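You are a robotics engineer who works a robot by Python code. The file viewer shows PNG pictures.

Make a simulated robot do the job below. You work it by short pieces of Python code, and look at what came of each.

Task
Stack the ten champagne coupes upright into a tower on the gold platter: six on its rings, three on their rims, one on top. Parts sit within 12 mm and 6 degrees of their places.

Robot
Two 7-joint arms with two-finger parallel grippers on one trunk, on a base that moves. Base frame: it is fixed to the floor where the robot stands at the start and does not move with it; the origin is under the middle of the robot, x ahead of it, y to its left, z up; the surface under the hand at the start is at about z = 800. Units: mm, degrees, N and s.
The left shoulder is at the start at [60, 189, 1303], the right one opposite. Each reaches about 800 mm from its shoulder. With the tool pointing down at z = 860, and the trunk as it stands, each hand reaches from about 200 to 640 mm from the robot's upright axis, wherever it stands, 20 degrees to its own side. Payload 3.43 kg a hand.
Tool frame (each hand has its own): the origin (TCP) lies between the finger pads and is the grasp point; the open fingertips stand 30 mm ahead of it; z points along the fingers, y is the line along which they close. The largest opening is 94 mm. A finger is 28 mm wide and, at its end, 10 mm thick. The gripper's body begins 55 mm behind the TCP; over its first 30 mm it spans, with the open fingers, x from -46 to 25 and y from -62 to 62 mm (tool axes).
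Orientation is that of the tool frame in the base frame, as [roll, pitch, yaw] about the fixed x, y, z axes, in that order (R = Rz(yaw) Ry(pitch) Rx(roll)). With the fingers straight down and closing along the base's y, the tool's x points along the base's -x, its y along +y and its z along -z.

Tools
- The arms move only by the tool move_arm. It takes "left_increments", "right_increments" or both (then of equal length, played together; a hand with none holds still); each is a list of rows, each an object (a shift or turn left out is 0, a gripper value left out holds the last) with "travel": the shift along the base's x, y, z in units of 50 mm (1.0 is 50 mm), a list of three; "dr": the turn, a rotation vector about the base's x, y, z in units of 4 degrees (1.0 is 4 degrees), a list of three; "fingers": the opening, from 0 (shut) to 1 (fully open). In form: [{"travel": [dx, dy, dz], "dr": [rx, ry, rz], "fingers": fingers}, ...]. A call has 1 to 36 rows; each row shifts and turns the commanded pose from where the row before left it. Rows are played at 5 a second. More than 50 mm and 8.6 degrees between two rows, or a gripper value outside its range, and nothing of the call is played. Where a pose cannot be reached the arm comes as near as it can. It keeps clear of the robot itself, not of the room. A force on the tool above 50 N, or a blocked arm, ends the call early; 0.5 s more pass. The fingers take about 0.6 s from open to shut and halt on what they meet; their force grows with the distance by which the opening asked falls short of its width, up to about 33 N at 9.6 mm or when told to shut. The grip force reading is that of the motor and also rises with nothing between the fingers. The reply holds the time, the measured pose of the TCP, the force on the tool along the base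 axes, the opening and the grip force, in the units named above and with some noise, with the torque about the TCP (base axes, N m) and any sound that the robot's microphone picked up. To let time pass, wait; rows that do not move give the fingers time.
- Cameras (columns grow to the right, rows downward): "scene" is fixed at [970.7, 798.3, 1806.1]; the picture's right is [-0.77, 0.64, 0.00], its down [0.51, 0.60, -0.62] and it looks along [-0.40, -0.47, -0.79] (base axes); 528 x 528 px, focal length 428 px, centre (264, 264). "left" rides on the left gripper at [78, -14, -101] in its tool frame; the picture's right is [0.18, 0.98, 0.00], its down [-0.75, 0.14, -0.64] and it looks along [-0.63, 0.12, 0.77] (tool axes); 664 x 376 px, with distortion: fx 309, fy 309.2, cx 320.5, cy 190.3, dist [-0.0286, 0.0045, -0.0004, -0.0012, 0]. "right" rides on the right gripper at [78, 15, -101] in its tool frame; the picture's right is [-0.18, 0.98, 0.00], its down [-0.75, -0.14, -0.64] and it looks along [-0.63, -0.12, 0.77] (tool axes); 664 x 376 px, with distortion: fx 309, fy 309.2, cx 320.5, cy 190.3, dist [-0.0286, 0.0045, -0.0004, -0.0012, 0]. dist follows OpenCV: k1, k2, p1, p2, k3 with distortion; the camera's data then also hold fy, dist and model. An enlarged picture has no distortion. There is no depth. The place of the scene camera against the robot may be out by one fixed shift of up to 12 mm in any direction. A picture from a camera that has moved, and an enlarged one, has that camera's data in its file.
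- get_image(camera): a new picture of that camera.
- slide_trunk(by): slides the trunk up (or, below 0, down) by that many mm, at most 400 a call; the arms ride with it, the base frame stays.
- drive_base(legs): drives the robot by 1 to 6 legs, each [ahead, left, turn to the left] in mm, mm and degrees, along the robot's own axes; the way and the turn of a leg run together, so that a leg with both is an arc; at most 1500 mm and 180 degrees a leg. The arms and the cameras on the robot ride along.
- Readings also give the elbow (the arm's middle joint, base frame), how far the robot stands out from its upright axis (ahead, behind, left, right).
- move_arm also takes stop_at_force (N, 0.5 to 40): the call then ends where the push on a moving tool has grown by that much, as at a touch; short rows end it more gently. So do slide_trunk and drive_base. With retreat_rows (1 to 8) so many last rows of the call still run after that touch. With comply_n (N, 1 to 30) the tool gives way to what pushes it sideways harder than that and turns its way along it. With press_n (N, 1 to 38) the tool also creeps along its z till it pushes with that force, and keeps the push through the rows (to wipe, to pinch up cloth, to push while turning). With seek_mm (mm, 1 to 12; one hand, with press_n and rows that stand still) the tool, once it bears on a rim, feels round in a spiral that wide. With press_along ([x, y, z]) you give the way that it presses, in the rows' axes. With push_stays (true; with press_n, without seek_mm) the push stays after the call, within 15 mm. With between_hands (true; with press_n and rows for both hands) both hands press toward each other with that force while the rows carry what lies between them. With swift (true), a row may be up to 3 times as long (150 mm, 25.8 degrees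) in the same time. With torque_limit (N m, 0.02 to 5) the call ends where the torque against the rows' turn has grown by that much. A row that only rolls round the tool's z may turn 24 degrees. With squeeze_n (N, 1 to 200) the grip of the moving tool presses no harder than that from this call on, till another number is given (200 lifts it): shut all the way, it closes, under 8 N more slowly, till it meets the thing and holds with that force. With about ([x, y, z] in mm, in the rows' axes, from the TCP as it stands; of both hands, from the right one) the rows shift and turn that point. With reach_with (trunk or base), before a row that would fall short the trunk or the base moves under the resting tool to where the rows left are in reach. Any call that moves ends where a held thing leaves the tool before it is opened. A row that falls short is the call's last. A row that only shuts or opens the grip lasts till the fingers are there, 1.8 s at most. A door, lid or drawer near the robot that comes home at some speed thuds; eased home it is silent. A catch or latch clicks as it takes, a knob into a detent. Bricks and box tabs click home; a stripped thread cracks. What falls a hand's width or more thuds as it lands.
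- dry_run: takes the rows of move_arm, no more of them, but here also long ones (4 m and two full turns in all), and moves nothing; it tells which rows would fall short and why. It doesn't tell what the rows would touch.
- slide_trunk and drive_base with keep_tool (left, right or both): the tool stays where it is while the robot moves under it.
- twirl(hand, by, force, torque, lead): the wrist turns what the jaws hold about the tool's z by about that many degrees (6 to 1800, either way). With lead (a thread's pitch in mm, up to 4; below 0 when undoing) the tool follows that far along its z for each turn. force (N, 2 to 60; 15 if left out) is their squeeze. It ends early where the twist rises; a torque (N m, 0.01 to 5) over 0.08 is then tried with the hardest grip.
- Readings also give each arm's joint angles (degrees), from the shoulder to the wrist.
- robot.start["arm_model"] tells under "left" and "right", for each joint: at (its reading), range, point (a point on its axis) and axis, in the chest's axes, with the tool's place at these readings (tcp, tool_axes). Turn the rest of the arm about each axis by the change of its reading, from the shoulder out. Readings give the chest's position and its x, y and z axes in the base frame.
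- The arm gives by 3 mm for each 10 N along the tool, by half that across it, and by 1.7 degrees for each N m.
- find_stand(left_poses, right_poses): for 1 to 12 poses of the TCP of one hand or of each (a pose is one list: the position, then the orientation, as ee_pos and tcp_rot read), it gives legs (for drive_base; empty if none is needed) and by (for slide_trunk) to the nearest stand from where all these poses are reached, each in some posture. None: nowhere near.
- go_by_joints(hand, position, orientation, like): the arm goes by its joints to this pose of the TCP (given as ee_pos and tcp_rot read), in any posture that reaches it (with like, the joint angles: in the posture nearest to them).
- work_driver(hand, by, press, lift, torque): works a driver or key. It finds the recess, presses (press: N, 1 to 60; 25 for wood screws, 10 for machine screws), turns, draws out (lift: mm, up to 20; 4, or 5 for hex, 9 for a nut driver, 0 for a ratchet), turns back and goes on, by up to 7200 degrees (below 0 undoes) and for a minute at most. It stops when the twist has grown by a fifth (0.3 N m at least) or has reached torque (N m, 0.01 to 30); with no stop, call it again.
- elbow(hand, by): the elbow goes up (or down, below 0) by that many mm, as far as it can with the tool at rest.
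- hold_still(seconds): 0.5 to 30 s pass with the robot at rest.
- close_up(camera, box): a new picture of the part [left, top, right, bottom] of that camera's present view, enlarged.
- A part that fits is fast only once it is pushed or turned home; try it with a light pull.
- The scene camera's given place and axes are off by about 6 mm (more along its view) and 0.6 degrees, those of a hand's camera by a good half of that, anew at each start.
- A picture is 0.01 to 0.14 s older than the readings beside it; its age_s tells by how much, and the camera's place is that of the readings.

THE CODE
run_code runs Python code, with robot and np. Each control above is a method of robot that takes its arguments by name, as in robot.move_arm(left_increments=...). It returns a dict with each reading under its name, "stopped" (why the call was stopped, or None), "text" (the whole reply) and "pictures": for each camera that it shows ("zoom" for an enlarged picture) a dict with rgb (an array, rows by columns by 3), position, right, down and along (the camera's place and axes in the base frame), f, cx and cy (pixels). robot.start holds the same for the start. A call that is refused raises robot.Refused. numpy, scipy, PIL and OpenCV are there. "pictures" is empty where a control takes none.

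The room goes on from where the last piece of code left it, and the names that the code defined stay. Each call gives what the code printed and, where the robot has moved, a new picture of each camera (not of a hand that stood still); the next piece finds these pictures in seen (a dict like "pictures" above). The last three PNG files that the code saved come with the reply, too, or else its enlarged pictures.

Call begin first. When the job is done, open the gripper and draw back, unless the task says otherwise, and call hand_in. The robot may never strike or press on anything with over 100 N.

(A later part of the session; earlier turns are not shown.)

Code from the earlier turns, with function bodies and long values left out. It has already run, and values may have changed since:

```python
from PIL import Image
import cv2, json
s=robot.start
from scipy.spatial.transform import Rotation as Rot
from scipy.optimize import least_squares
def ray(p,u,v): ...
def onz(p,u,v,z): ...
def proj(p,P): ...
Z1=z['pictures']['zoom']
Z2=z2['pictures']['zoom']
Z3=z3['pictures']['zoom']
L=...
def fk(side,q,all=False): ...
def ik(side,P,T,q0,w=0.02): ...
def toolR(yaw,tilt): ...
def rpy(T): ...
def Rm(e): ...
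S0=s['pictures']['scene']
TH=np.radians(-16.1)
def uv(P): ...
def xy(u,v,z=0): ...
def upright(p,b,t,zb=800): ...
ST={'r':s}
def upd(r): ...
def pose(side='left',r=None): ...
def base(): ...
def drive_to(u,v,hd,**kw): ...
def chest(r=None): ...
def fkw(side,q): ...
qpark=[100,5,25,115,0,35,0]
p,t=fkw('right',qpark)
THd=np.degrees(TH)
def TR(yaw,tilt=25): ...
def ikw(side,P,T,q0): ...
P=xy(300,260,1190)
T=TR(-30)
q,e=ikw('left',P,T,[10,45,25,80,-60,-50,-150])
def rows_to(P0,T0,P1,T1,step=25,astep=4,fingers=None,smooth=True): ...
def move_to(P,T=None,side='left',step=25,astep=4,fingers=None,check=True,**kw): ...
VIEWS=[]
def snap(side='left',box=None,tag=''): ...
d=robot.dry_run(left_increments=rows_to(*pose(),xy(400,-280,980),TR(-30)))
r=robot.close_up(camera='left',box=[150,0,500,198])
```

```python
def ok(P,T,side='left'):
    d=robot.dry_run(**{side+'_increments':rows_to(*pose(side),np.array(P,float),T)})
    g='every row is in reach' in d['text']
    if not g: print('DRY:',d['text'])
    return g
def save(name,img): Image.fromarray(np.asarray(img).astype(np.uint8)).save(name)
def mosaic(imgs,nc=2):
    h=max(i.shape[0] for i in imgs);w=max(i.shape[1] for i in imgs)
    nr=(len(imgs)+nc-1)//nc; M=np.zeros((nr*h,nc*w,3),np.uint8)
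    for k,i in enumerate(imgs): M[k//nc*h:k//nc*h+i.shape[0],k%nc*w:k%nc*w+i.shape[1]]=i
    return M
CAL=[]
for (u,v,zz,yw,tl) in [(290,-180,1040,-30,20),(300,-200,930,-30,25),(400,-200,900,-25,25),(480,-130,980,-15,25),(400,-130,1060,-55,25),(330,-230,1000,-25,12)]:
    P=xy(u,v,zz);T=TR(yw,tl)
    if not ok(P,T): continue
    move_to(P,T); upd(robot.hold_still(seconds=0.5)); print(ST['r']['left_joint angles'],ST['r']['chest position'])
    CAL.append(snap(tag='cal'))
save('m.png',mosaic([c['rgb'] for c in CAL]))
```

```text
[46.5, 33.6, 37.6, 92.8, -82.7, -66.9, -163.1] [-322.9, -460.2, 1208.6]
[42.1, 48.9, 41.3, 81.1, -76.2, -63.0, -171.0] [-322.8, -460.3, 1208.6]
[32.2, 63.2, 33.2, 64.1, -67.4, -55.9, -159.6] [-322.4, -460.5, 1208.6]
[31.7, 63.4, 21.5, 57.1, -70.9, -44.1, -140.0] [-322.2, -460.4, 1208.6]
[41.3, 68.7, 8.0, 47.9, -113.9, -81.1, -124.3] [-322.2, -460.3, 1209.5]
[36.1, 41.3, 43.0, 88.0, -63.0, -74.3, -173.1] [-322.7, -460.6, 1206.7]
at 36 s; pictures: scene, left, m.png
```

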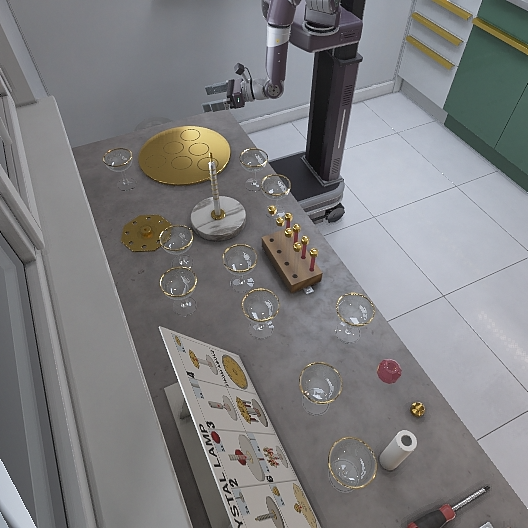

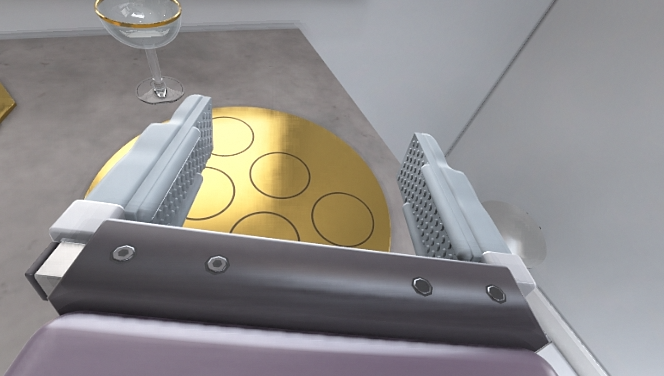

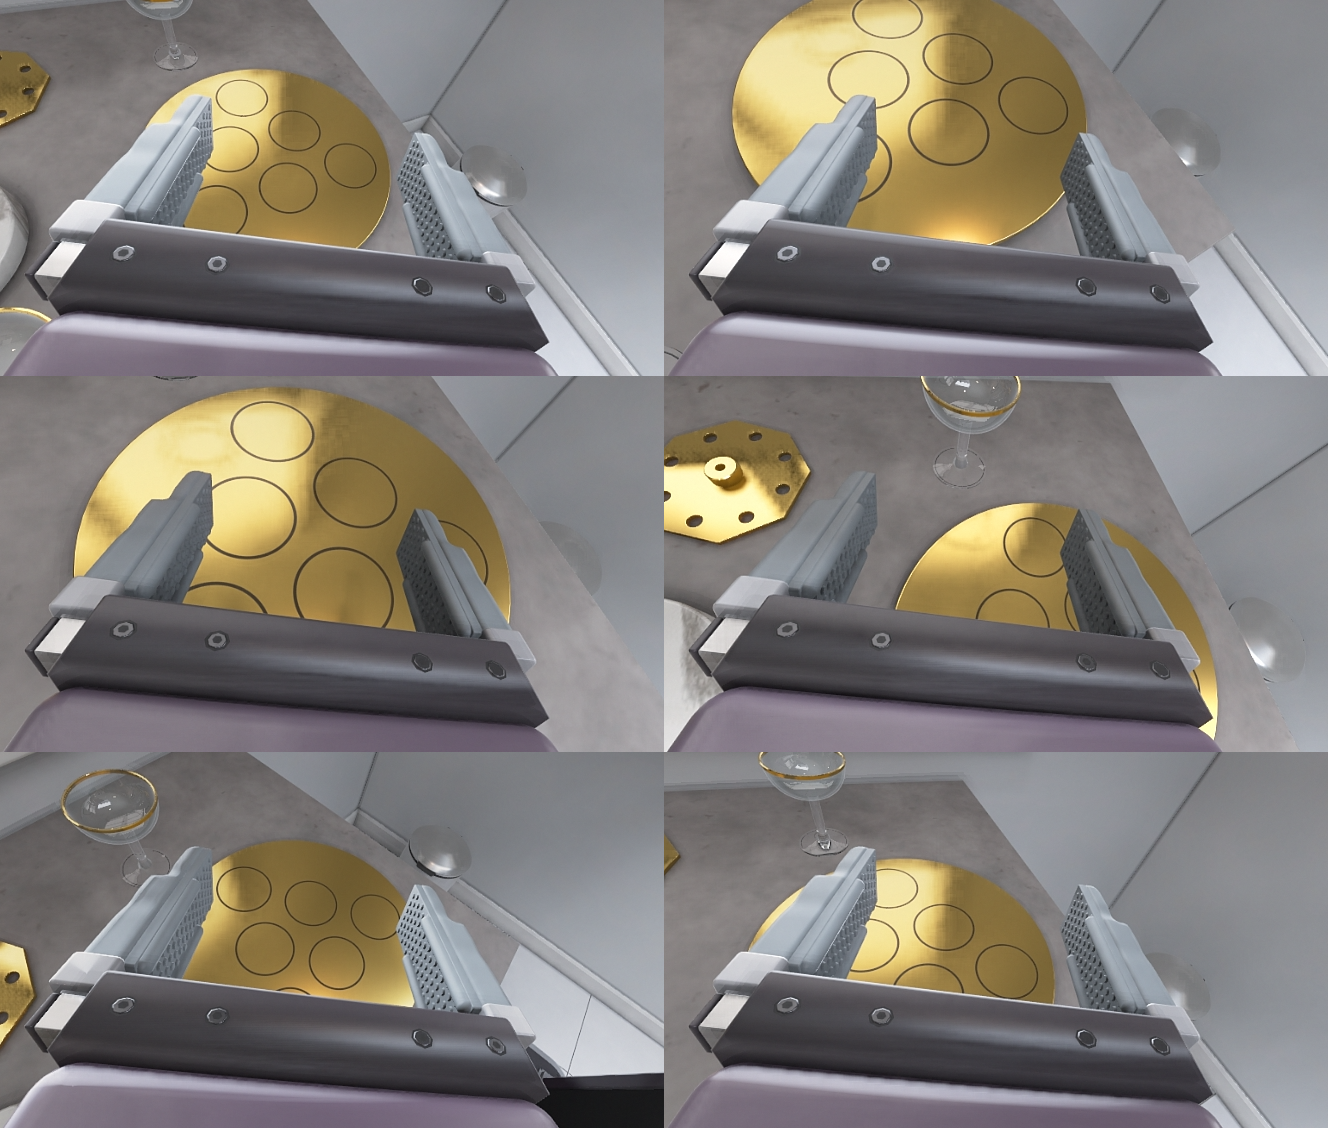

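```python
from scipy import ndimage as ndi
HE={'left':np.zeros(6),'right':np.zeros(6),'scene':np.zeros(6)}
def cc(p,he=None):
    he=HE[p.get('side','left')] if he is None else he
    R=np.stack([p['right'],p['down'],p['along']],1); u_,_,vt=np.linalg.svd(R); R=u_@vt
    R2=R@Rot.from_rotvec(np.radians(he[3:6])).as_matrix()
    q=dict(p); q['position']=np.array(p['position'])+R@he[:3]; q['right'],q['down'],q['along']=R2.T
    return q
GM=np.zeros((376,664),np.uint8)
cv2.fillPoly(GM,[np.array([(0,376),(20,270),(48,205),(78,195),(140,122),(165,115),(185,90),(218,92),(218,150),(205,200),(195,222),(405,248),(393,175),(412,127),(438,132),(450,160),(470,168),(500,245),(540,255),(560,376)])],1)
def circ(c,r,n=180):
    a=np.linspace(0,2*np.pi,n,endpoint=False); return np.stack([c[0]+r*np.cos(a),c[1]+r*np.sin(a),np.full(n,c[2])],1)
def ridge_pts(p,c,r,w=8,he=None,mask=GM):
    q=cc(p,he); g=ndi.gaussian_filter(p['rgb'][...,0].astype(float),0.6)
    X=proj(q,circ(c,r,90)); tan=np.roll(X,-1,0)-np.roll(X,1,0); nn=np.stack([tan[:,1],-tan[:,0]],1); nn/=np.linalg.norm(nn,axis=1)[:,None]
    out=[]; ts=np.arange(-w,w+.01,0.25); H,W=g.shape
    for x,n in zip(X,nn):
        S=x+ts[:,None]*n
        if S.min()<1 or S[:,0].max()>W-2 or S[:,1].max()>H-2: continue
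        if mask is not None and mask[S[:,1].astype(int),S[:,0].astype(int)].any(): continue
        v=np.log(ndi.map_coordinates(g,[S[:,1],S[:,0]],order=3,prefilter=False)+5)
        sc=np.minimum(v[:-24],v[24:])-v[12:-12]; k=sc.argmax()
        if sc[k]<0.08 or k==0 or k==len(sc)-1: continue
        seg=v[k:k+25]; bg=np.linspace(seg[0],seg[-1],25); wt=np.clip(bg-seg-0.3*sc[k],0,None)
        out.append(x+n*(ts[k:k+25]@wt/wt.sum()))
    return np.array(out).reshape(-1,2)
def rays(p,X):
    X=np.array(X,float).reshape(-1,2)
    if p.get('dist') is not None:
        K=np.array([[p['f'],0,p['cx']],[0,p.get('fy',p['f']),p['cy']],[0,0,1]])
        n=cv2.undistortPoints(X.reshape(-1,1,2),K,np.array(p['dist'],float)).reshape(-1,2)
    else: n=(X-[p['cx'],p['cy']])/p['f']
    return np.array(p['along'])+n[:,:1]*np.array(p['right'])+n[:,1:]*np.array(p['down'])
def hit(p,X,z):
    d=rays(p,X); k=(z-p['position'][2])/d[:,2]; return p['position']+d*k[:,None],k
c0=CAL[0]
RING=np.array([onz(c0,*x,806) for x in [(242,98),(294,130),(230,149),(350,165),(288,188),(216,211)]])
print([uv(x) for x in RING])
rr=35;zr=806
for it in range(3):
    obs=[(i,j,ridge_pts(p,[*RING[j,:2],zr],rr,w=[10,7,5][it])) for i,p in enumerate(CAL) for j in range(6)]
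    obs=[o for o in obs if len(o[2])>8]
    def res(x,pr=True):
        out=[]; cams=[cc(p,x[:6]) for p in CAL]
        for i,j,X in obs:
            Pp,k=hit(cams[i],X,x[6]); out.append((np.linalg.norm(Pp[:,:2]-x[8+2*j:10+2*j],axis=1)-x[7])/k*309)
        if pr: out+= [x[:3]/3*2,x[3:6]/0.35*2]
        return np.concatenate(out)
    x0=np.r_[HE['left'],zr,rr,RING[:,:2].ravel()]
    f=least_squares(res,x0,loss='soft_l1',f_scale=0.5); x=f.x
    HE['left']=x[:6];zr,rr=x[6:8];RING=np.c_[x[8:].reshape(6,2),np.full(6,zr)]
    print(x[:8].round(2),np.sqrt(np.mean(res(x,False)**2)),len(f.fun))
print([uv(x) for x in RING])
print([round(np.linalg.norm(RING[a]-RING[b]),1) for a,b in [(0,1),(0,2),(1,2),(1,3),(1,4),(2,4),(2,5),(3,4),(4,5)]])
print(np.sqrt(np.diag(np.linalg.inv(f.jac.T@f.jac)))[:8]*0.3)
```

```text
[array([ 564.9, -232.3,  806. ]), array([ 486.6, -280.6,  806. ]), array([ 483.3, -187.8,  806. ]), array([ 406.6, -329.3,  806. ]), array([ 403.2, -235.5,  806. ]), array([ 404.3, -145.3,  806. ])]
[ 9.5500e+00  5.3700e+00 -1.4900e+00  4.9000e-01  1.6000e-01 -3.0000e-02
  8.0938e+02  3.6160e+01] 0.7252162194962055 1881
[ 9.560e+00  5.330e+00 -1.500e+00  4.800e-01  1.600e-01 -5.000e-02
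  8.093e+02  3.615e+01] 0.7222206011955276 1957
[ 1.2150e+01  5.9600e+00 -2.7400e+00  7.2000e-01  1.5000e-01 -2.9000e-01
  8.1189e+02  3.6130e+01] 0.39009661017253133 1916
[array([ 559.6, -242.1,  811.9]), array([ 479.7, -291.1,  811.9]), array([ 476.7, -197.4,  811.9]), array([ 399.9, -340. ,  811.9]), array([ 396.8, -246.3,  811.9]), array([ 393.9, -152.9,  811.9])]
[np.float64(93.7), np.float64(94.2), np.float64(93.8), np.float64(93.7), np.float64(94.3), np.float64(93.6), np.float64(93.9), np.float64(93.8), np.float64(93.5)]
[0.18801569 0.14613382 0.18497325 0.01643189 0.01350439 0.01457673
 0.28146712 0.01256104]
at 36 s; pictures: none, as the robot has not moved
```

```python
def draw(p,pts,he=None,col=(255,0,0),img=None,sc=2):
    if img is None: img=cv2.resize(p['rgb'],None,fx=sc,fy=sc,interpolation=cv2.INTER_CUBIC)
    for X in proj(cc(p,he),pts):
        if np.all(np.abs(X)<5000): cv2.circle(img,(int(round((X[0]+.5)*sc-.5)),int(round((X[1]+.5)*sc-.5))),1,col,-1)
    return img
for i,p in enumerate(CAL):
    o=[]
    for ii,j,X in obs:
        if ii==i and len(X)>50:
            Pp,k=hit(cc(p),X,zr); g=least_squares(lambda c:np.linalg.norm(Pp[:,:2]-c[:2],axis=1)-c[2],[*RING[j,:2],36],loss='soft_l1',f_scale=.3).x
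            o.append((j,*(g[:2]-RING[j,:2]).round(1).tolist(),round(float(g[2]),2)))
    P,T=p['tcp']; print(i,o,(T.T@(p['position']-P)).round(1))
def fingerpts(P,T,w=94):
    L=[]
    for sg in(1,-1):
        for xx in(-14,14):
            for zz in np.arange(-30,31,3): L.append([xx,sg*w/2,zz])
        for xx in np.arange(-14,15,2): L.append([xx,sg*w/2,30]);L.append([xx,sg*(w/2+10),30])
    for yy in np.arange(-62,63,4): L.append([25,yy,-55])
    return P+np.array(L)@T.T
p=CAL[-1]; img=draw(p,fingerpts(*p['tcp']),np.zeros(6)); img=draw(p,fingerpts(*p['tcp']),None,(0,255,0),img); save('a.png',img)
p=snap('scene',box=[180,50,280,150]); save('b.png',draw(p,fingerpts(*pose()),sc=1))
p=dict(S0);p['side']='scene'
img=draw(p,np.r_[fingerpts(*pose('left',s)),fingerpts(*pose('right',s))],sc=4); save('c.png',mosaic([img[200:520,520:840],img[650:970,1550:1870]]))
```

```text
0 [(0, -0.9, 0.5, 36.02), (1, -0.5, 0.5, 36.0), (2, -0.5, 0.3, 36.09), (3, -0.2, 0.5, 36.0), (4, -0.2, 0.1, 35.9)] [  75.8  -13.7 -100.8]
1 [(0, 0.4, -0.2, 36.21), (1, 0.3, -0.4, 36.35), (2, 0.2, -0.2, 36.12), (3, -0.0, -0.3, 36.33), (4, -0.0, -0.0, 36.14)] [  76.   -14.5 -101.4]
2 [(0, 0.1, -0.1, 36.3), (1, -0.1, 0.1, 36.18), (2, -0.0, 0.0, 36.13), (4, 0.2, -0.1, 35.84)] [  76.5  -15.5 -101.4]
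3 [] [  77.4  -13.3 -100.2]
4 [(0, -0.1, 0.2, 36.23), (1, -0.0, -0.1, 36.16), (2, 0.0, 0.1, 36.05), (3, -0.2, -0.4, 36.26), (4, 0.3, -0.2, 36.07)] [ 78.  -15.3 -99.8]
5 [(0, 0.2, 0.2, 36.42), (1, 0.2, -0.2, 36.12), (3, 0.3, -0.3, 36.01)] [  77.3  -13.7 -101.2]
at 36 s; pictures: a.png, b.png, c.png
```

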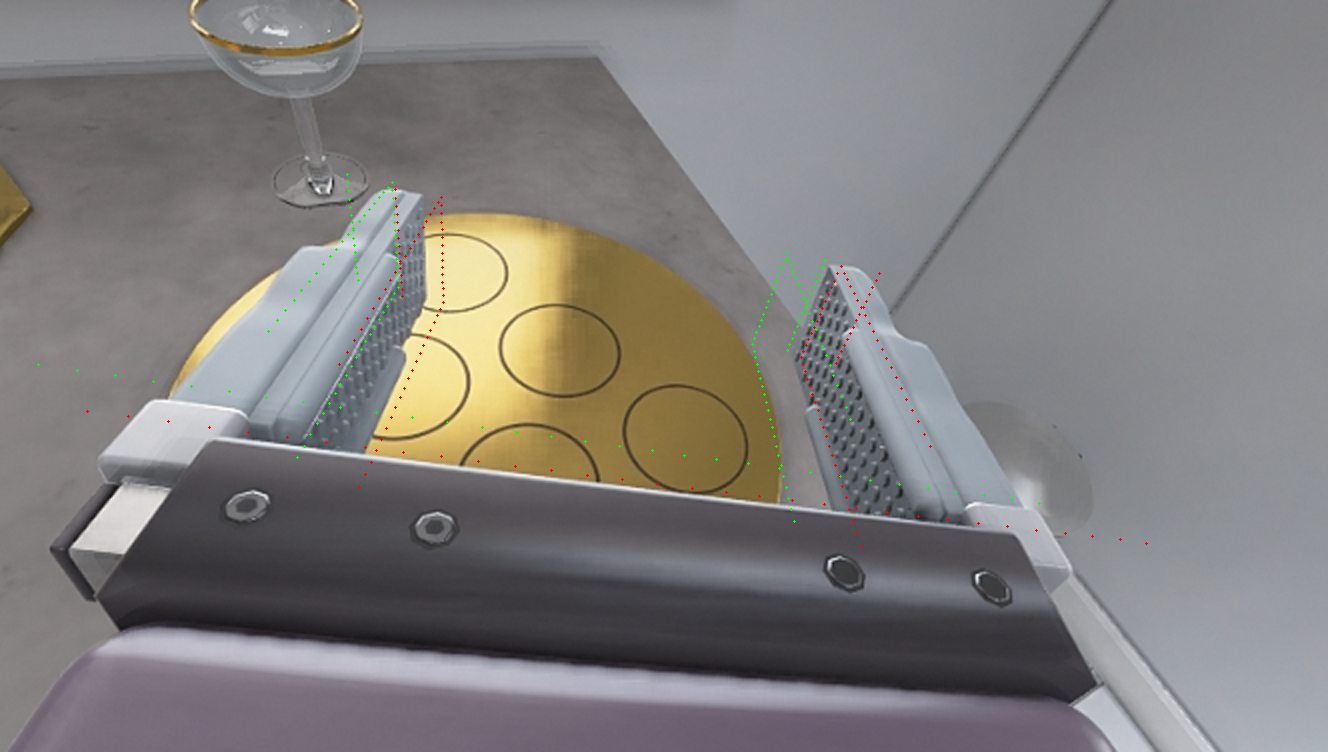

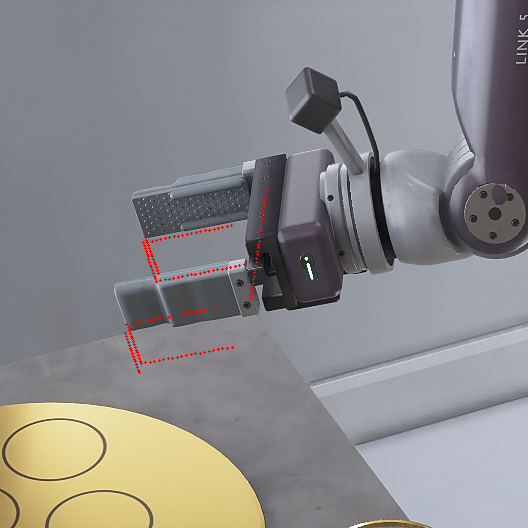

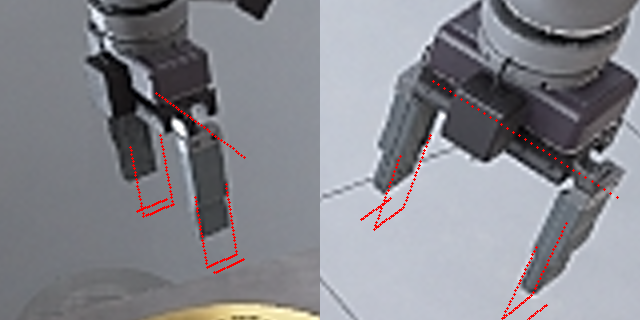

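```python
def camR(p): return np.stack([p['right'],p['down'],p['along']],1)
PN=[]
for i,p in enumerate(CAL):
    h=HE['left'].copy()
    for w in (12,7,5):
        O=[(j,ridge_pts(p,RING[j],rr,w=w,he=h)) for j in range(6)];O=[o for o in O if len(o[1])>5]
        def res(h):
            q=cc(p,h);out=[]
            for j,X in O:
                Pp,k=hit(q,X,zr); out.append((np.linalg.norm(Pp[:,:2]-RING[j,:2],axis=1)-rr)/k*309)
            return np.concatenate(out)
        f=least_squares(res,h,loss='soft_l1',f_scale=.3);h=f.x
    q=cc(p,h);P,T=p['tcp']
    print(i,len(f.fun),np.std(f.fun).round(2),'he',h.round(2),'dpos uv',uv(q['position']-p['position']),'drot',np.degrees(Rot.from_matrix(camR(q)@camR(p).T).as_rotvec()).round(2),'cam in tool',(T.T@(q['position']-P)).round(1), np.degrees(Rot.from_matrix(T.T@camR(p)).as_rotvec()).round(2))
    PN.append(q)
for c in('left','right'):
    P,T=pose(c,s);print(T.T@(s['pictures'][c]['position']-P))
for k in range(3):
    p=snap();print(p['position'],p['along'])
```

```text
0 434 0.1 he [12.62  5.13 -4.41  0.64  0.1  -0.26] dpos uv [-11.4  -8.    3.5] drot [-0.56 -0.3   0.28] cam in tool [  77.1   -1.1 -107.5] [-33.34 -27.57  75.9 ]
1 419 0.12 he [13.13  4.46 -2.94  0.43 -0.03 -0.33] dpos uv [-10.3  -9.2   2.9] drot [-0.33 -0.21  0.38] cam in tool [  77.    -1.3 -106.6] [-33.34 -27.42  75.98]
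2 339 0.14 he [12.25  4.64 -3.73  0.4   0.13 -0.32] dpos uv [-9.6 -9.   3.5] drot [-0.42 -0.13  0.31] cam in tool [  77.6   -3.3 -107.3] [-33.37 -27.5   76.1 ]
3 108 0.08 he [10.49  8.74 -4.95  0.57 -0.15 -0.22] dpos uv [-11.7  -8.2   2.6] drot [-0.19 -0.48  0.35] cam in tool [  75.8   -2.4 -109.6] [-33.17 -27.34  75.98]
4 404 0.1 he [15.11  3.99 -3.43  0.44 -0.25 -0.23] dpos uv [-14.6  -5.4   3.9] drot [-0.3  -0.27  0.38] cam in tool [  79.9   -0.3 -105. ] [-33.21 -27.47  75.94]
5 275 0.1 he [12.3   4.75 -3.75  0.49  0.13 -0.22] dpos uv [-10.3  -8.8   2.3] drot [-0.48 -0.21  0.18] cam in tool [  78.4   -1.4 -107.1] [-33.15 -27.46  75.92]
[ 78.07458872 -15.3        -99.96388646]
[  77.624476     15.72433356 -100.66323092]
[ 201.6 -247.6 1097.6] [ 0.3844 -0.4964 -0.7784]
[ 201.6 -247.6 1097.6] [ 0.3844 -0.4964 -0.7784]
[ 201.6 -247.6 1097.6] [ 0.3844 -0.4964 -0.7784]
at 36 s; pictures: none, as the robot has not moved
```

```python
p=CAL[-1];P,T=p['tcp']
tips=np.array([[14,-47,30],[-14,-47,30],[14,47,30],[-14,47,30]],float)
px=(np.array([(421,194),(426,303),(831,266),(796,362)])+.5)/2-.5
# use picture's own nominal mounting
P0=p['position']-T@np.array([78,-14,-101.])
f=least_squares(lambda t:np.r_[(proj(cc(p,np.r_[t,0.47,0,-0.27]),P0+tips@T.T)-px).ravel(),t*0.2],np.zeros(3));print(f.x,f.fun.round(1))
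HE['left']=np.r_[f.x,0.47,0,-0.27]
AV=[]
for (u,v,zz,yw,tl) in [(450,-130,1060,-15,20),(560,-150,1020,-12,25),(560,-130,960,-20,20)]:
    P=xy(u,v,zz);T=TR(yw,tl)
    if not ok(P,T): continue
    move_to(P,T); upd(robot.hold_still(seconds=0.5)); print(ST['r']['left_joint angles'],ST['r']['chest position'])
    AV.append(snap(tag='A'))
    AV.append(snap(box=[150,0,500,198]))
save('m.png',mosaic([c['rgb'] for c in AV]))
```

```text
[3.27364747 1.04203889 4.50565985] [ 0.4 -0.  -0.3 -0.2  1.3  0.8 -1.5 -0.5  0.7  0.2  0.9]
[34.3, 47.4, 25.3, 71.5, -66.9, -50.7, -144.9] [-321.9, -460.7, 1207.6]
[24.9, 74.0, 6.9, 46.1, -80.2, -33.6, -119.5] [-321.5, -460.9, 1207.6]
DRY: left hand would fall short: row 5 (row 5: the arm is stretched; short by 3.0 mm and 1.0 degrees; the last pose is in reach with the trunk moved by -50.0 mm; with reach_with the robot looks for a place from which the rows are in reach)
at 42 s; pictures: scene, left, m.png
```

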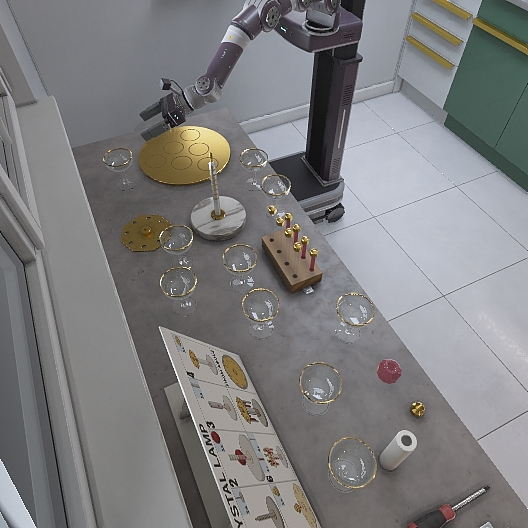

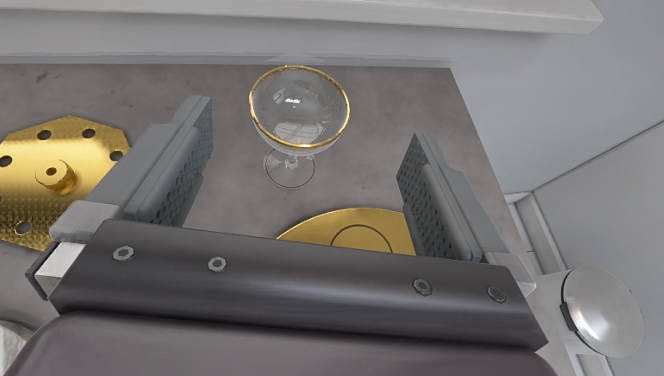

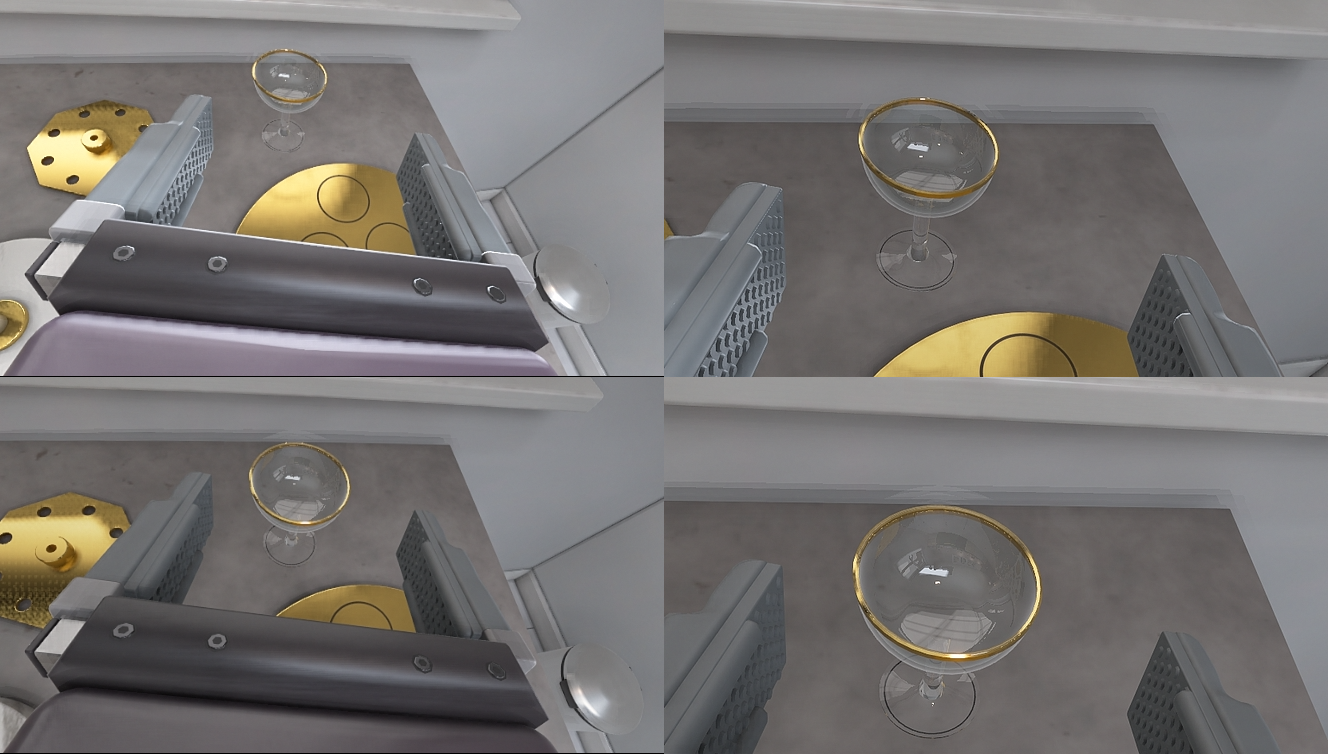

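```python
def goldness(rgb):
    a=rgb.astype(float); return ndi.gaussian_filter((a[...,0]+a[...,1]*0.5-1.5*a[...,2])/(a.sum(2)/3+40),0.6)
def gmask(p,w=None):
    if p.get('side')=='scene': return None
    if p.get('dist') is not None: return GM
    H,W=p['rgb'].shape[:2]; yy,xx=np.mgrid[:H,:W]
    X=((xx-p['cx'])/p['f']*309+320.5).clip(0,663).astype(int);Y=((yy-p['cy'])/p['f']*309+190.3).clip(0,375).astype(int)
    return GM[Y,X]
def rim_pts(p,c,r,wmm=6,mask='auto',thr=0.15,n=120):
    q=cc(p); g=p.setdefault('_g',goldness(p['rgb'])); H,W=g.shape
    if isinstance(mask,str): mask=gmask(p)
    C=circ(c,r,n); X=proj(q,C); dep=(C-q['position'])@q['along']
    tan=np.roll(X,-1,0)-np.roll(X,1,0); nn=np.stack([tan[:,1],-tan[:,0]],1); nn/=np.linalg.norm(nn,axis=1)[:,None]
    out=[]
    for x,nv,d in zip(X,nn,dep):
        if d<5: continue
        k=p['f']/d; w=max(wmm*k,4); ts=np.arange(-w,w+.01,0.5); S=x+ts[:,None]*nv
        if S.min()<1 or S[:,0].max()>W-2 or S[:,1].max()>H-2: continue
        if mask is not None and mask[S[:,1].astype(int),S[:,0].astype(int)].any(): continue
        v=ndi.map_coordinates(g,[S[:,1],S[:,0]],order=1); bg=max(v[:2].mean(),v[-2:].mean()); m=v.max()
        if m-bg<thr: continue
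        b=v>bg+0.4*(m-bg); idx=np.nonzero(b)[0]
        if (ts[idx[-1]]-ts[idx[0]])>6*k+2: continue
        out.append(x+nv*(ts[idx[0]]+ts[idx[-1]])/2)
    return np.array(out).reshape(-1,2)
def circ_res(q,X,c,r):
    # pixel distance from points to projected circle
    Y=proj(q,circ(c,r,360)); D=np.linalg.norm(X[:,None]-Y[None],axis=2); i=D.argmin(1)
    t=Y[(i+1)%360]-Y[i-1]; t/=np.linalg.norm(t,axis=1)[:,None]; d=X-Y[i]
    return d[:,0]*t[:,1]-d[:,1]*t[:,0]
def fit_rim(ps,c,r,free='xyz',ws=(12,6,4),mask='auto',verbose=False):
    x=np.r_[c,r].astype(float); idx=['xyzr'.index(k) for k in free]
    for w in ws:
        O=[(cc(p),rim_pts(p,x[:3],x[3],w,mask)) for p in ps]; O=[o for o in O if len(o[1])>4]
        if not O: return None
        def res(y):
            xx=x.copy();xx[idx]=y
            return np.concatenate([circ_res(q,X,xx[:3],xx[3])*np.linalg.norm(x[:3]-q['position'])/q['f'] for q,X in O])
        f=least_squares(res,x[idx],loss='soft_l1',f_scale=0.3,diff_step=1e-5); x[idx]=f.x
    return x,len(f.fun),np.median(np.abs(f.fun))
cA=onz(cc(AV[2]),299,106,917);print(uv(cA))
vs=[VIEWS[1],CAL[4],CAL[5],AV[1],AV[3]]
x,n,e=fit_rim(vs,cA,45,'xyzr');print(uv(x[:3]),x[3],n,e)
x2,n,e=fit_rim(vs[3:],cA,45,'xyzr');print(uv(x2[:3]),x2[3],n,e)
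for p in vs:
    y,n,e=fit_rim([p],x[:3],x[3],'xyz');print(uv(y[:3]),n,round(e,2))
# rings again with this HE
def fit_rings(ps,R0,z,free_z=False,ws=(12,7,5),js=range(6)):
    x=np.array([0,0,0,z],float); cen=R0[:,:2].mean(0)
    def RR(x):
        a=np.radians(x[2]);M=np.array([[np.cos(a),-np.sin(a)],[np.sin(a),np.cos(a)]])
        return np.c_[(R0[:,:2]-cen)@M.T+cen+x[:2],np.full(6,x[3])]
    for w in ws:
        Rn=RR(x);O=[(cc(p),j,ridge_pts(p,Rn[j],rr,w=w)) for p in ps for j in js];O=[o for o in O if len(o[2])>4]
        def res(y):
            Rn=RR(np.r_[y[:3],y[3] if free_z else z]);out=[]
            for q,j,X in O:
                Pp,k=hit(q,X,Rn[j,2]); out.append(np.linalg.norm(Pp[:,:2]-Rn[j,:2],axis=1)-rr)
            return np.concatenate(out+[[y[2]*0.3]])
        f=least_squares(res,x,loss='soft_l1',f_scale=.3);x=f.x
    return RR(x),x,len(f.fun),np.median(np.abs(f.fun))
R0=RING+xy(6,6)
for p in CAL+[AV[0]]:
    Rn,y,n,e=fit_rings([p],R0,806,True);print(y.round(1),n,round(e,2),uv(Rn.mean(0)))
xA=x
p=snap(box=[230,55,370,200]);AV.append(p)
p=AV[1];img=draw(p,circ(x[:3],x[3]));img=draw(p,circ([*x[:2],801],32),img=img,col=(0,255,0));save('a.png',img[150:620,300:760])
save('b.png',AV[-1]['rgb'])
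```

```text
[ 679.8 -167.4  917. ]
[ 685.8 -170.1  912.5] 43.80280928188385 521 0.37010371213844023
[ 683.  -169.1  915.5] 43.116641493660644 240 0.22529352756667026
[ 685.  -170.2  913.1] 120 0.17
[ 685.6 -172.3  912.9] 120 0.16
[ 687.6 -169.6  911.2] 69 0.34
[ 687.  -169.8  912.3] 120 0.2
[ 686.5 -170.2  911.2] 120 0.16
[  3.8  -2.4   0.  803.4] 435 0.11 [ 461.5 -240.2  803.4]
[ 3.100e+00 -2.000e+00 -1.000e-01  8.053e+02] 420 0.09 [ 460.6 -240.   805.3]
[ 3.100e+00 -1.400e+00 -1.000e-01  8.046e+02] 340 0.1 [ 460.5 -239.5  804.6]
[  4.3  -4.   -0.  805.3] 109 0.08 [ 462.3 -241.6  805.3]
[  3.2  -6.3   0.  804.6] 406 0.1 [ 461.9 -244.1  804.6]
[ 4.200e+00 -2.100e+00  1.000e-01  8.059e+02] 276 0.09 [ 461.7 -239.8  805.9]
[ 5.20e+00 -2.80e+00  1.00e-01  8.04e+02] 116 0.06 [ 462.9 -240.2  804. ]
at 42 s; pictures: a.png, b.png
```

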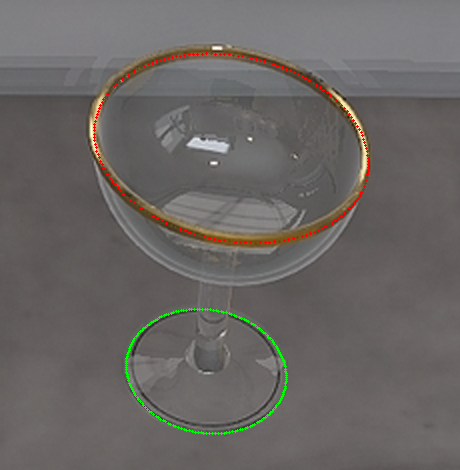

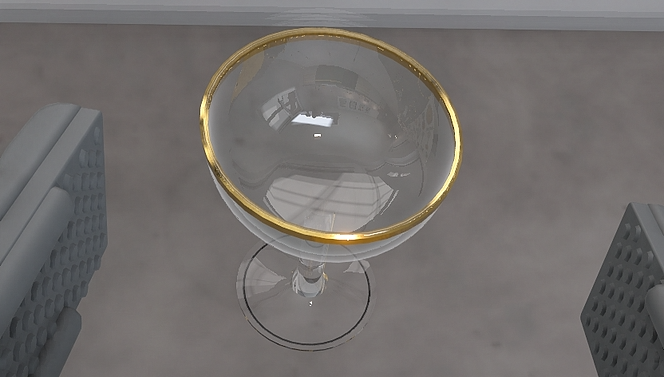

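```python
RR_=43.7
def sil(p,c,prof,sc,col,img=None):
    q=cc(p)
    if img is None: img=cv2.resize(p['rgb'],None,fx=sc,fy=sc,interpolation=cv2.INTER_CUBIC)
    pts=np.concatenate([proj(q,circ([c[0],c[1],c[2]+dz],r)) for r,dz in prof])
    h=cv2.convexHull(((pts+.5)*sc-.5).astype(np.float32))[:,0]
    for X in h[::3]: cv2.circle(img,tuple(np.round(X).astype(int).tolist()),1,col,-1)
    return img
p=CAL[5]; y,n,e=fit_rim([p],xA[:3],RR_,'xyz'); c=y[:3]
img=None
for D,col in((36,(255,0,0)),(46,(0,255,0))):
    img=sil(p,c,[(45*np.cos(a),-D*np.sin(a)) for a in np.linspace(0,np.pi/2,20)],6,col,img)
for hh in range(0,120,10): img=draw(p,[[c[0],c[1],c[2]-hh]],img=img,sc=6,col=(0,0,255))
save('a.png',img[0:660,500:1200])
p=dict(Z1);p=snap('scene',box=[88,135,148,195]); c=onz(p,260,195,913); y,n,e=fit_rim([p],c,RR_,'xyz');print(uv(y[:3]),n,e);c=y[:3];img=None
for D,col in((36,(255,0,0)),(46,(0,255,0))):
    img=sil(p,c,[(45*np.cos(a),-D*np.sin(a)) for a in np.linspace(0,np.pi/2,20)],2,col,img)
for hh in range(0,120,10): img=draw(p,circ([c[0],c[1],c[2]-hh],5,12),img=img,sc=2,col=(0,0,255))
save('b.png',img[200:1020,200:900])
```

```text
[ 689.  -154.7  952.5] 120 0.1853211350107634
at 42 s; pictures: a.png, b.png
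```

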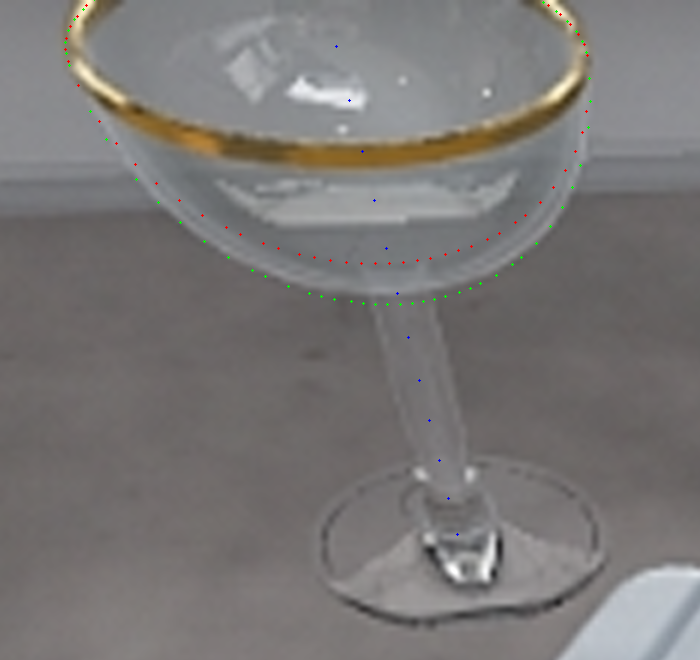

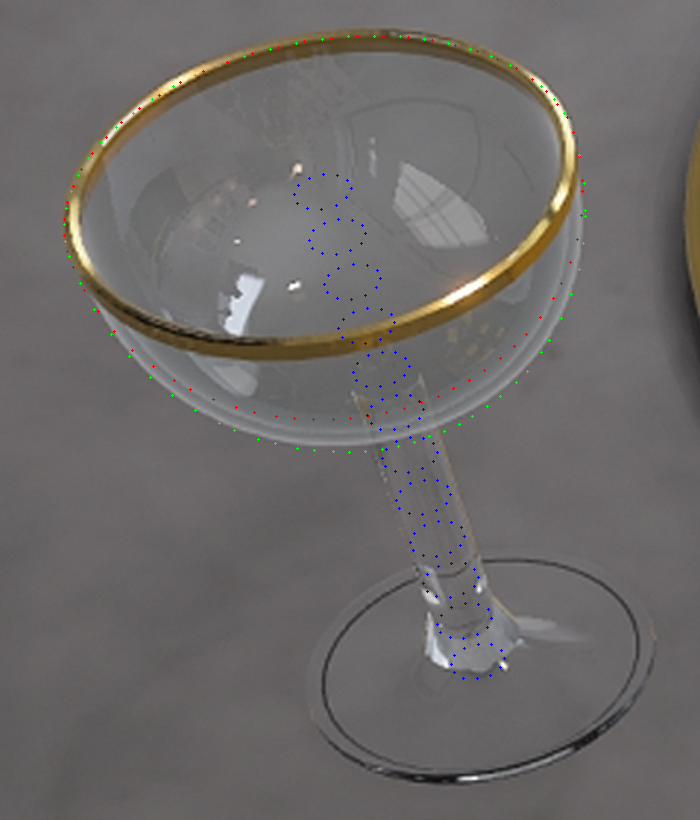

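```python
RING0,_,_,_=fit_rings(CAL[:3]+[CAL[5]],R0,805,False); print([uv(x) for x in RING0])
for Zz in(Z1,Z2,Z3): Zz['side']='scene'
S0=dict(S0);S0['side']='scene'
v0=cc(VIEWS[0])
cor=[(Z1,px,RING0[j]) for j,px in zip([3,1,4,0,2,5],[(241,84),(200,115),(261,117),(158,148),(220,151),(283,155)])]
cor+=[(Z1,(67,137),np.r_[xA[:2],913]),(Z1,(87,202),np.r_[xA[:2],801])]
for px,zp,h in [((114,88),(Z1,(213,436)),913),((217,86),(Z1,(206,330)),913)]:
    y,n,e=fit_rim([VIEWS[0]],onz(v0,*px,h),RR_,'xy');print(uv(y[:3]),n,e);cor.append((*zp,y[:3]))
P,T=pose('left',s)
cor+=[(S0,((1550+68+.5)/4-.5,(650+190+.5)/4-.5),P+T@[0,-52,30]),(S0,((1550+214+.5)/4-.5,(650+288+.5)/4-.5),P+T@[0,52,30])]
P,T=pose('right',s)
cor+=[(S0,((520+140+.5)/4-.5,(200+178+.5)/4-.5),P+T@[0,-52,30]),(S0,((520+216+.5)/4-.5,(200+234+.5)/4-.5),P+T@[0,52,30])]
def res(h): return np.r_[np.concatenate([(proj(cc(p,h),X)[0]-px)*428/p['f'] for p,px,X in cor]),h[:3]/10*0.7,h[3:]/0.6*0.5]
f=least_squares(res,np.zeros(6));print(f.x.round(2),f.fun.round(1));HE['scene']=f.x
G={}
for n,p,rp,fp in L:
    y,nn,e=fit_rim([p],onz(cc(p),*rp,913),RR_,'xy');G[n]=y[:3];print(n,uv(y[:3]),nn,round(e,2),uv(onz(cc(p),*fp,801)))
z1,z2_,z3_,s0=cc(Z1),cc(Z2),cc(Z3),cc(S0)
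print('edge',[uv(onz(s0,*q,800)) for q in [(72,148),(226,108),(400,360),(528,520)]])
print('tube',upright(z3_,(251,392),(285,354)))
print('ball',uv(onz(z3_,250,214,820)),'nut',uv(onz(z3_,308,290,810)))
print('lamp',upright(z1,(308,275),(290,127),822))
print('block',[uv(onz(z2_,*q,840)) for q in [(257,73),(316,166),(377,146)]], upright(z2_,(316,183),(316,166)))
print('crystal',upright(z2_,(356,137),(360,100),840), [uv(onz(z2_,*q,920)) for q in [(278,18),(293,41),(310,62),(327,89),(310,32),(326,54),(343,77),(360,100)]])
print('plate',uv(onz(z1,135,318,805)))
print('card',[uv(onz(s0,*q,800)) for q in [(243,358),(320,520)]],[uv(onz(s0,*q,1000)) for q in [(159,327),(235,528)]])
print('screwdriver',[uv(onz(s0,*q,810)) for q in [(490,488),(415,525)]])
```

```text
[array([ 569.1, -236.8,  805. ]), array([ 489.3, -285.9,  805. ]), array([ 486.2, -192.2,  805. ]), array([ 409.5, -334.9,  805. ]), array([ 406.4, -241.2,  805. ]), array([ 403.4, -147.8,  805. ])]
[653.8 376.7 913. ] 110 0.3902734278815481
[617.6 235.  913. ] 93 0.3666224955964902
[ 0.05 -3.05 13.38 -0.9   0.05  0.09] [-0.8  0.2 -0.4  0.3 -0.4  0.7 -0.6  0.2 -0.3  0.3 -0.2 -0.1  0.5  0.1
  1.  -0.6 -0.3  0.4  0.   1.   0.  -0.6 -0.5 -0.2  1.5 -0.9  0.4 -0.7
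  0.  -0.2  0.9 -0.8  0.   0.1]
A [ 688.3 -171.8  913. ] 120 0.38 [ 689.6 -168.5  801. ]
B [290.9   7.2 913. ] 119 0.33 [292.3  10.5 801. ]
C [279.9 150.8 913. ] 116 0.27 [282.4 154.5 801. ]
D [615.7 231.8 913. ] 85 0.35 [616.8 231.7 801. ]
E [483.6 367.4 913. ] 111 0.56 [486.8 372.2 801. ]
F [654.1 374.4 913. ] 112 0.56 [654.9 380.1 801. ]
G [492.2 521.3 913. ] 108 0.56 [493.  524.7 801. ]
H [288.8 624.9 913. ] 120 0.6 [289.6 628.3 801. ]
I [452.7 752.4 913. ] 119 0.9 [453.4 754.3 801. ]
J [472.8 917.6 913. ] 118 1.27 [474. 920. 801.]
edge [array([ 827.8, -444.5,  800. ]), array([ 217.8, -453.5,  800. ]), array([211. , 747.1, 800. ]), array([ 176.7, 1140.3,  800. ])]
tube (array([367.3, 932.5, 800. ]), array([367.8, 930.9, 944.5]))
ball [261.7 765.7 820. ] nut [248.6 868.  810. ]
lamp (array([457.9, 112.7, 822. ]), array([ 457.8,  112.7, 1060.3]))
block [array([378.4, 267.9, 840. ]), array([372.1, 456.6, 840. ]), array([278.4, 460.8, 840. ])] (array([371. , 459.1, 800. ]), array([372.9, 458. , 842.3]))
crystal (array([298.1, 434.8, 840. ]), array([299.8, 433.7, 923.1])) [array([335.2, 247. , 920. ]), array([334.7, 297.1, 920. ]), array([330. , 342.8, 920. ]), array([330.3, 396.3, 920. ]), array([304.9, 291.1, 920. ]), array([302.9, 338.5, 920. ]), array([300.6, 386.1, 920. ]), array([298.3, 431.6, 920. ])]
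plate [683.1  78.  805. ]
card [array([567.6, 582.7, 800. ]), array([559. , 970.4, 800. ])] [array([ 730.4,  534.9, 1000. ]), array([ 717.6,  936.4, 1000. ])]
screwdriver [array([ 211.2, 1063.6,  810. ]), array([ 392.7, 1054.9,  810. ])]
at 42 s; pictures: none, as the robot has not moved
```

```python
def cyl(c,r,z0,z1,dz=8): return np.concatenate([circ([c[0],c[1],zz],r,max(8,int(r))) for zz in np.r_[np.arange(z0,z1,dz),z1]])
def glasspts(c,z0=800):
    return np.concatenate([circ([c[0],c[1],z0+114-45*np.sin(a)],45*np.cos(a)+.1,48) for a in np.linspace(0,1.4,8)]+[cyl(c,6,z0+5,z0+70),circ([c[0],c[1],z0+3],32,32)])
OB={'lampbase':np.r_[cyl(xy(458,113),82,800,828),cyl(xy(458,113),40,826,828)],'post':cyl(xy(458,113),13,828,1065),
'block':np.array([xy(u,v,844) for u in np.arange(275,381,8) for v in np.arange(260,465,8)]),
'cryst':np.concatenate([cyl(xy(u,v),11,844,930) for u,v in [(335,247),(335,297),(330,343),(330,396),(305,291),(303,338),(301,386),(298,432),(335,262),(345,290),(342,340),(340,390)]]),
'plate':cyl(xy(683,78),75,805,812),'tube':cyl(xy(367,932),19,800,946),'ball':cyl(xy(262,766),24,800,845),'nut':cyl(xy(249,868),14,800,822),
'card':np.array([xy(565+165*k,v,800+200*k) for k in np.linspace(0,1.1,20) for v in np.arange(535,1000,10)]),
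'driver':np.array([xy(u,1058,832) for u in range(200,450,10)])}
def sdbox(X,lo,hi):
    lo=np.array(lo);hi=np.array(hi);q=np.abs(X-(lo+hi)/2)-(hi-lo)/2
    return np.linalg.norm(np.maximum(q,0),axis=1)+np.minimum(q.max(1),0)
def sdcap(X,a,b,r):
    a=np.array(a,float);b=np.array(b,float);t=np.clip((X-a)@(b-a)/max((b-a)@(b-a),1e-9),0,1);return np.linalg.norm(X-a-t[:,None]*(b-a),axis=1)-r
def handd(P,T,X,w=50):
    Y=(X-P)@T
    return np.min([sdbox(Y,[-15,-w/2-20,-55],[15,w/2+20,30]),sdbox(Y,[-46,-62,-120],[28,62,-55]),sdcap(Y,[0,0,-140],[0,0,-205],46),sdcap(Y,[0,0,-205],[0,0,-205],62),sdcap(Y,[85,-14,-112],[85,-14,-112],28)],0)
DS=10;HG=37
def grasp_pose(c,yaw,z0=800,tilt=25):
    T=TR(yaw,tilt); return np.array([c[0],c[1],z0+HG])-DS*T[:,2],T
def hdir(yaw): return xy(np.cos(np.radians(yaw)),np.sin(np.radians(yaw)))
def clear(n,yaw,left,back=80):
    P,T=grasp_pose(G[n],yaw); best=(999,'')
    obs=dict(OB); obs.update({k:glasspts(G[k]) for k in left if k!=n})
    for k,X in obs.items():
        X=X[np.linalg.norm(X[:,:2]-P[:2],axis=1)<450]
        if not len(X): continue
        for Q in [P-b*hdir(yaw)+[0,0,h] for b,h in [(0,0),(back/2,0),(back,0),(0,60),(0,130),(back,60),(back,130)]]:
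            d=handd(Q,T,X).min()
            if d<best[0]: best=(d,k)
    return best
left=list('ABCDEFGHIJ')
for n in 'ABCHGIEFDJ':
    print(n,[(yw,int(c_[0]),c_[1][:4]) for yw in range(-75,91,15) for c_ in [clear(n,yw,left)]])
    left.remove(n)
```

```text
A [(-75, 13, 'plat'), (-60, 14, 'plat'), (-45, 22, 'post'), (-30, 57, 'lamp'), (-15, 64, 'B'), (0, 110, 'B'), (15, 128, 'plat'), (30, 127, 'plat'), (45, 129, 'plat'), (60, 135, 'plat'), (75, 145, 'plat'), (90, 153, 'plat')]
B [(-75, -41, 'C'), (-60, -27, 'C'), (-45, -13, 'C'), (-30, 11, 'C'), (-15, 30, 'C'), (0, 47, 'C'), (15, 52, 'C'), (30, 48, 'C'), (45, 50, 'C'), (60, 57, 'C'), (75, 67, 'C'), (90, 66, 'lamp')]
C [(-75, -15, 'bloc'), (-60, -11, 'bloc'), (-45, 11, 'bloc'), (-30, 31, 'bloc'), (-15, 51, 'crys'), (0, 48, 'crys'), (15, 52, 'crys'), (30, 54, 'lamp'), (45, 51, 'lamp'), (60, 51, 'lamp'), (75, 54, 'lamp'), (90, 39, 'lamp')]
H [(-75, -16, 'ball'), (-60, -15, 'ball'), (-45, -5, 'ball'), (-30, 22, 'ball'), (-15, 43, 'ball'), (0, 64, 'ball'), (15, 74, 'ball'), (30, 69, 'ball'), (45, 44, 'bloc'), (60, 8, 'bloc'), (75, -15, 'bloc'), (90, -58, 'crys')]
G [(-75, -48, 'I'), (-60, -21, 'I'), (-45, 28, 'I'), (-30, 42, 'card'), (-15, 26, 'bloc'), (0, 0, 'bloc'), (15, -33, 'crys'), (30, -50, 'crys'), (45, -59, 'crys'), (60, -58, 'crys'), (75, -45, 'E'), (90, -47, 'E')]
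I [(-75, -44, 'tube'), (-60, -58, 'tube'), (-45, -14, 'tube'), (-30, -2, 'ball'), (-15, -16, 'ball'), (0, -16, 'ball'), (15, -15, 'ball'), (30, 21, 'ball'), (45, 58, 'ball'), (60, 11, 'crys'), (75, 26, 'bloc'), (90, 8, 'E')]
E [(-75, 15, 'bloc'), (-60, -13, 'bloc'), (-45, -15, 'bloc'), (-30, -35, 'crys'), (-15, -56, 'crys'), (0, -50, 'crys'), (15, -50, 'crys'), (30, -50, 'crys'), (45, -51, 'crys'), (60, -13, 'bloc'), (75, -29, 'post'), (90, -42, 'post')]
F [(-75, -31, 'card'), (-60, -16, 'card'), (-45, 2, 'card'), (-30, 39, 'card'), (-15, 0, 'crys'), (0, -30, 'crys'), (15, -27, 'crys'), (30, -2, 'D'), (45, -20, 'D'), (60, -45, 'D'), (75, -47, 'D'), (90, -44, 'D')]
D [(-75, 42, 'card'), (-60, 68, 'bloc'), (-45, 16, 'crys'), (-30, -29, 'crys'), (-15, -57, 'crys'), (0, -55, 'crys'), (15, -3, 'lamp'), (30, -50, 'post'), (45, -47, 'post'), (60, -3, 'lamp'), (75, -3, 'lamp'), (90, 8, 'plat')]
J [(-75, -5, 'driv'), (-60, -6, 'driv'), (-45, -16, 'tube'), (-30, -32, 'tube'), (-15, -31, 'tube'), (0, -32, 'tube'), (15, -32, 'tube'), (30, -15, 'tube'), (45, 4, 'tube'), (60, 18, 'tube'), (75, 36, 'tube'), (90, 38, 'card')]
at 42 s; pictures: none, as the robot has not moved
```

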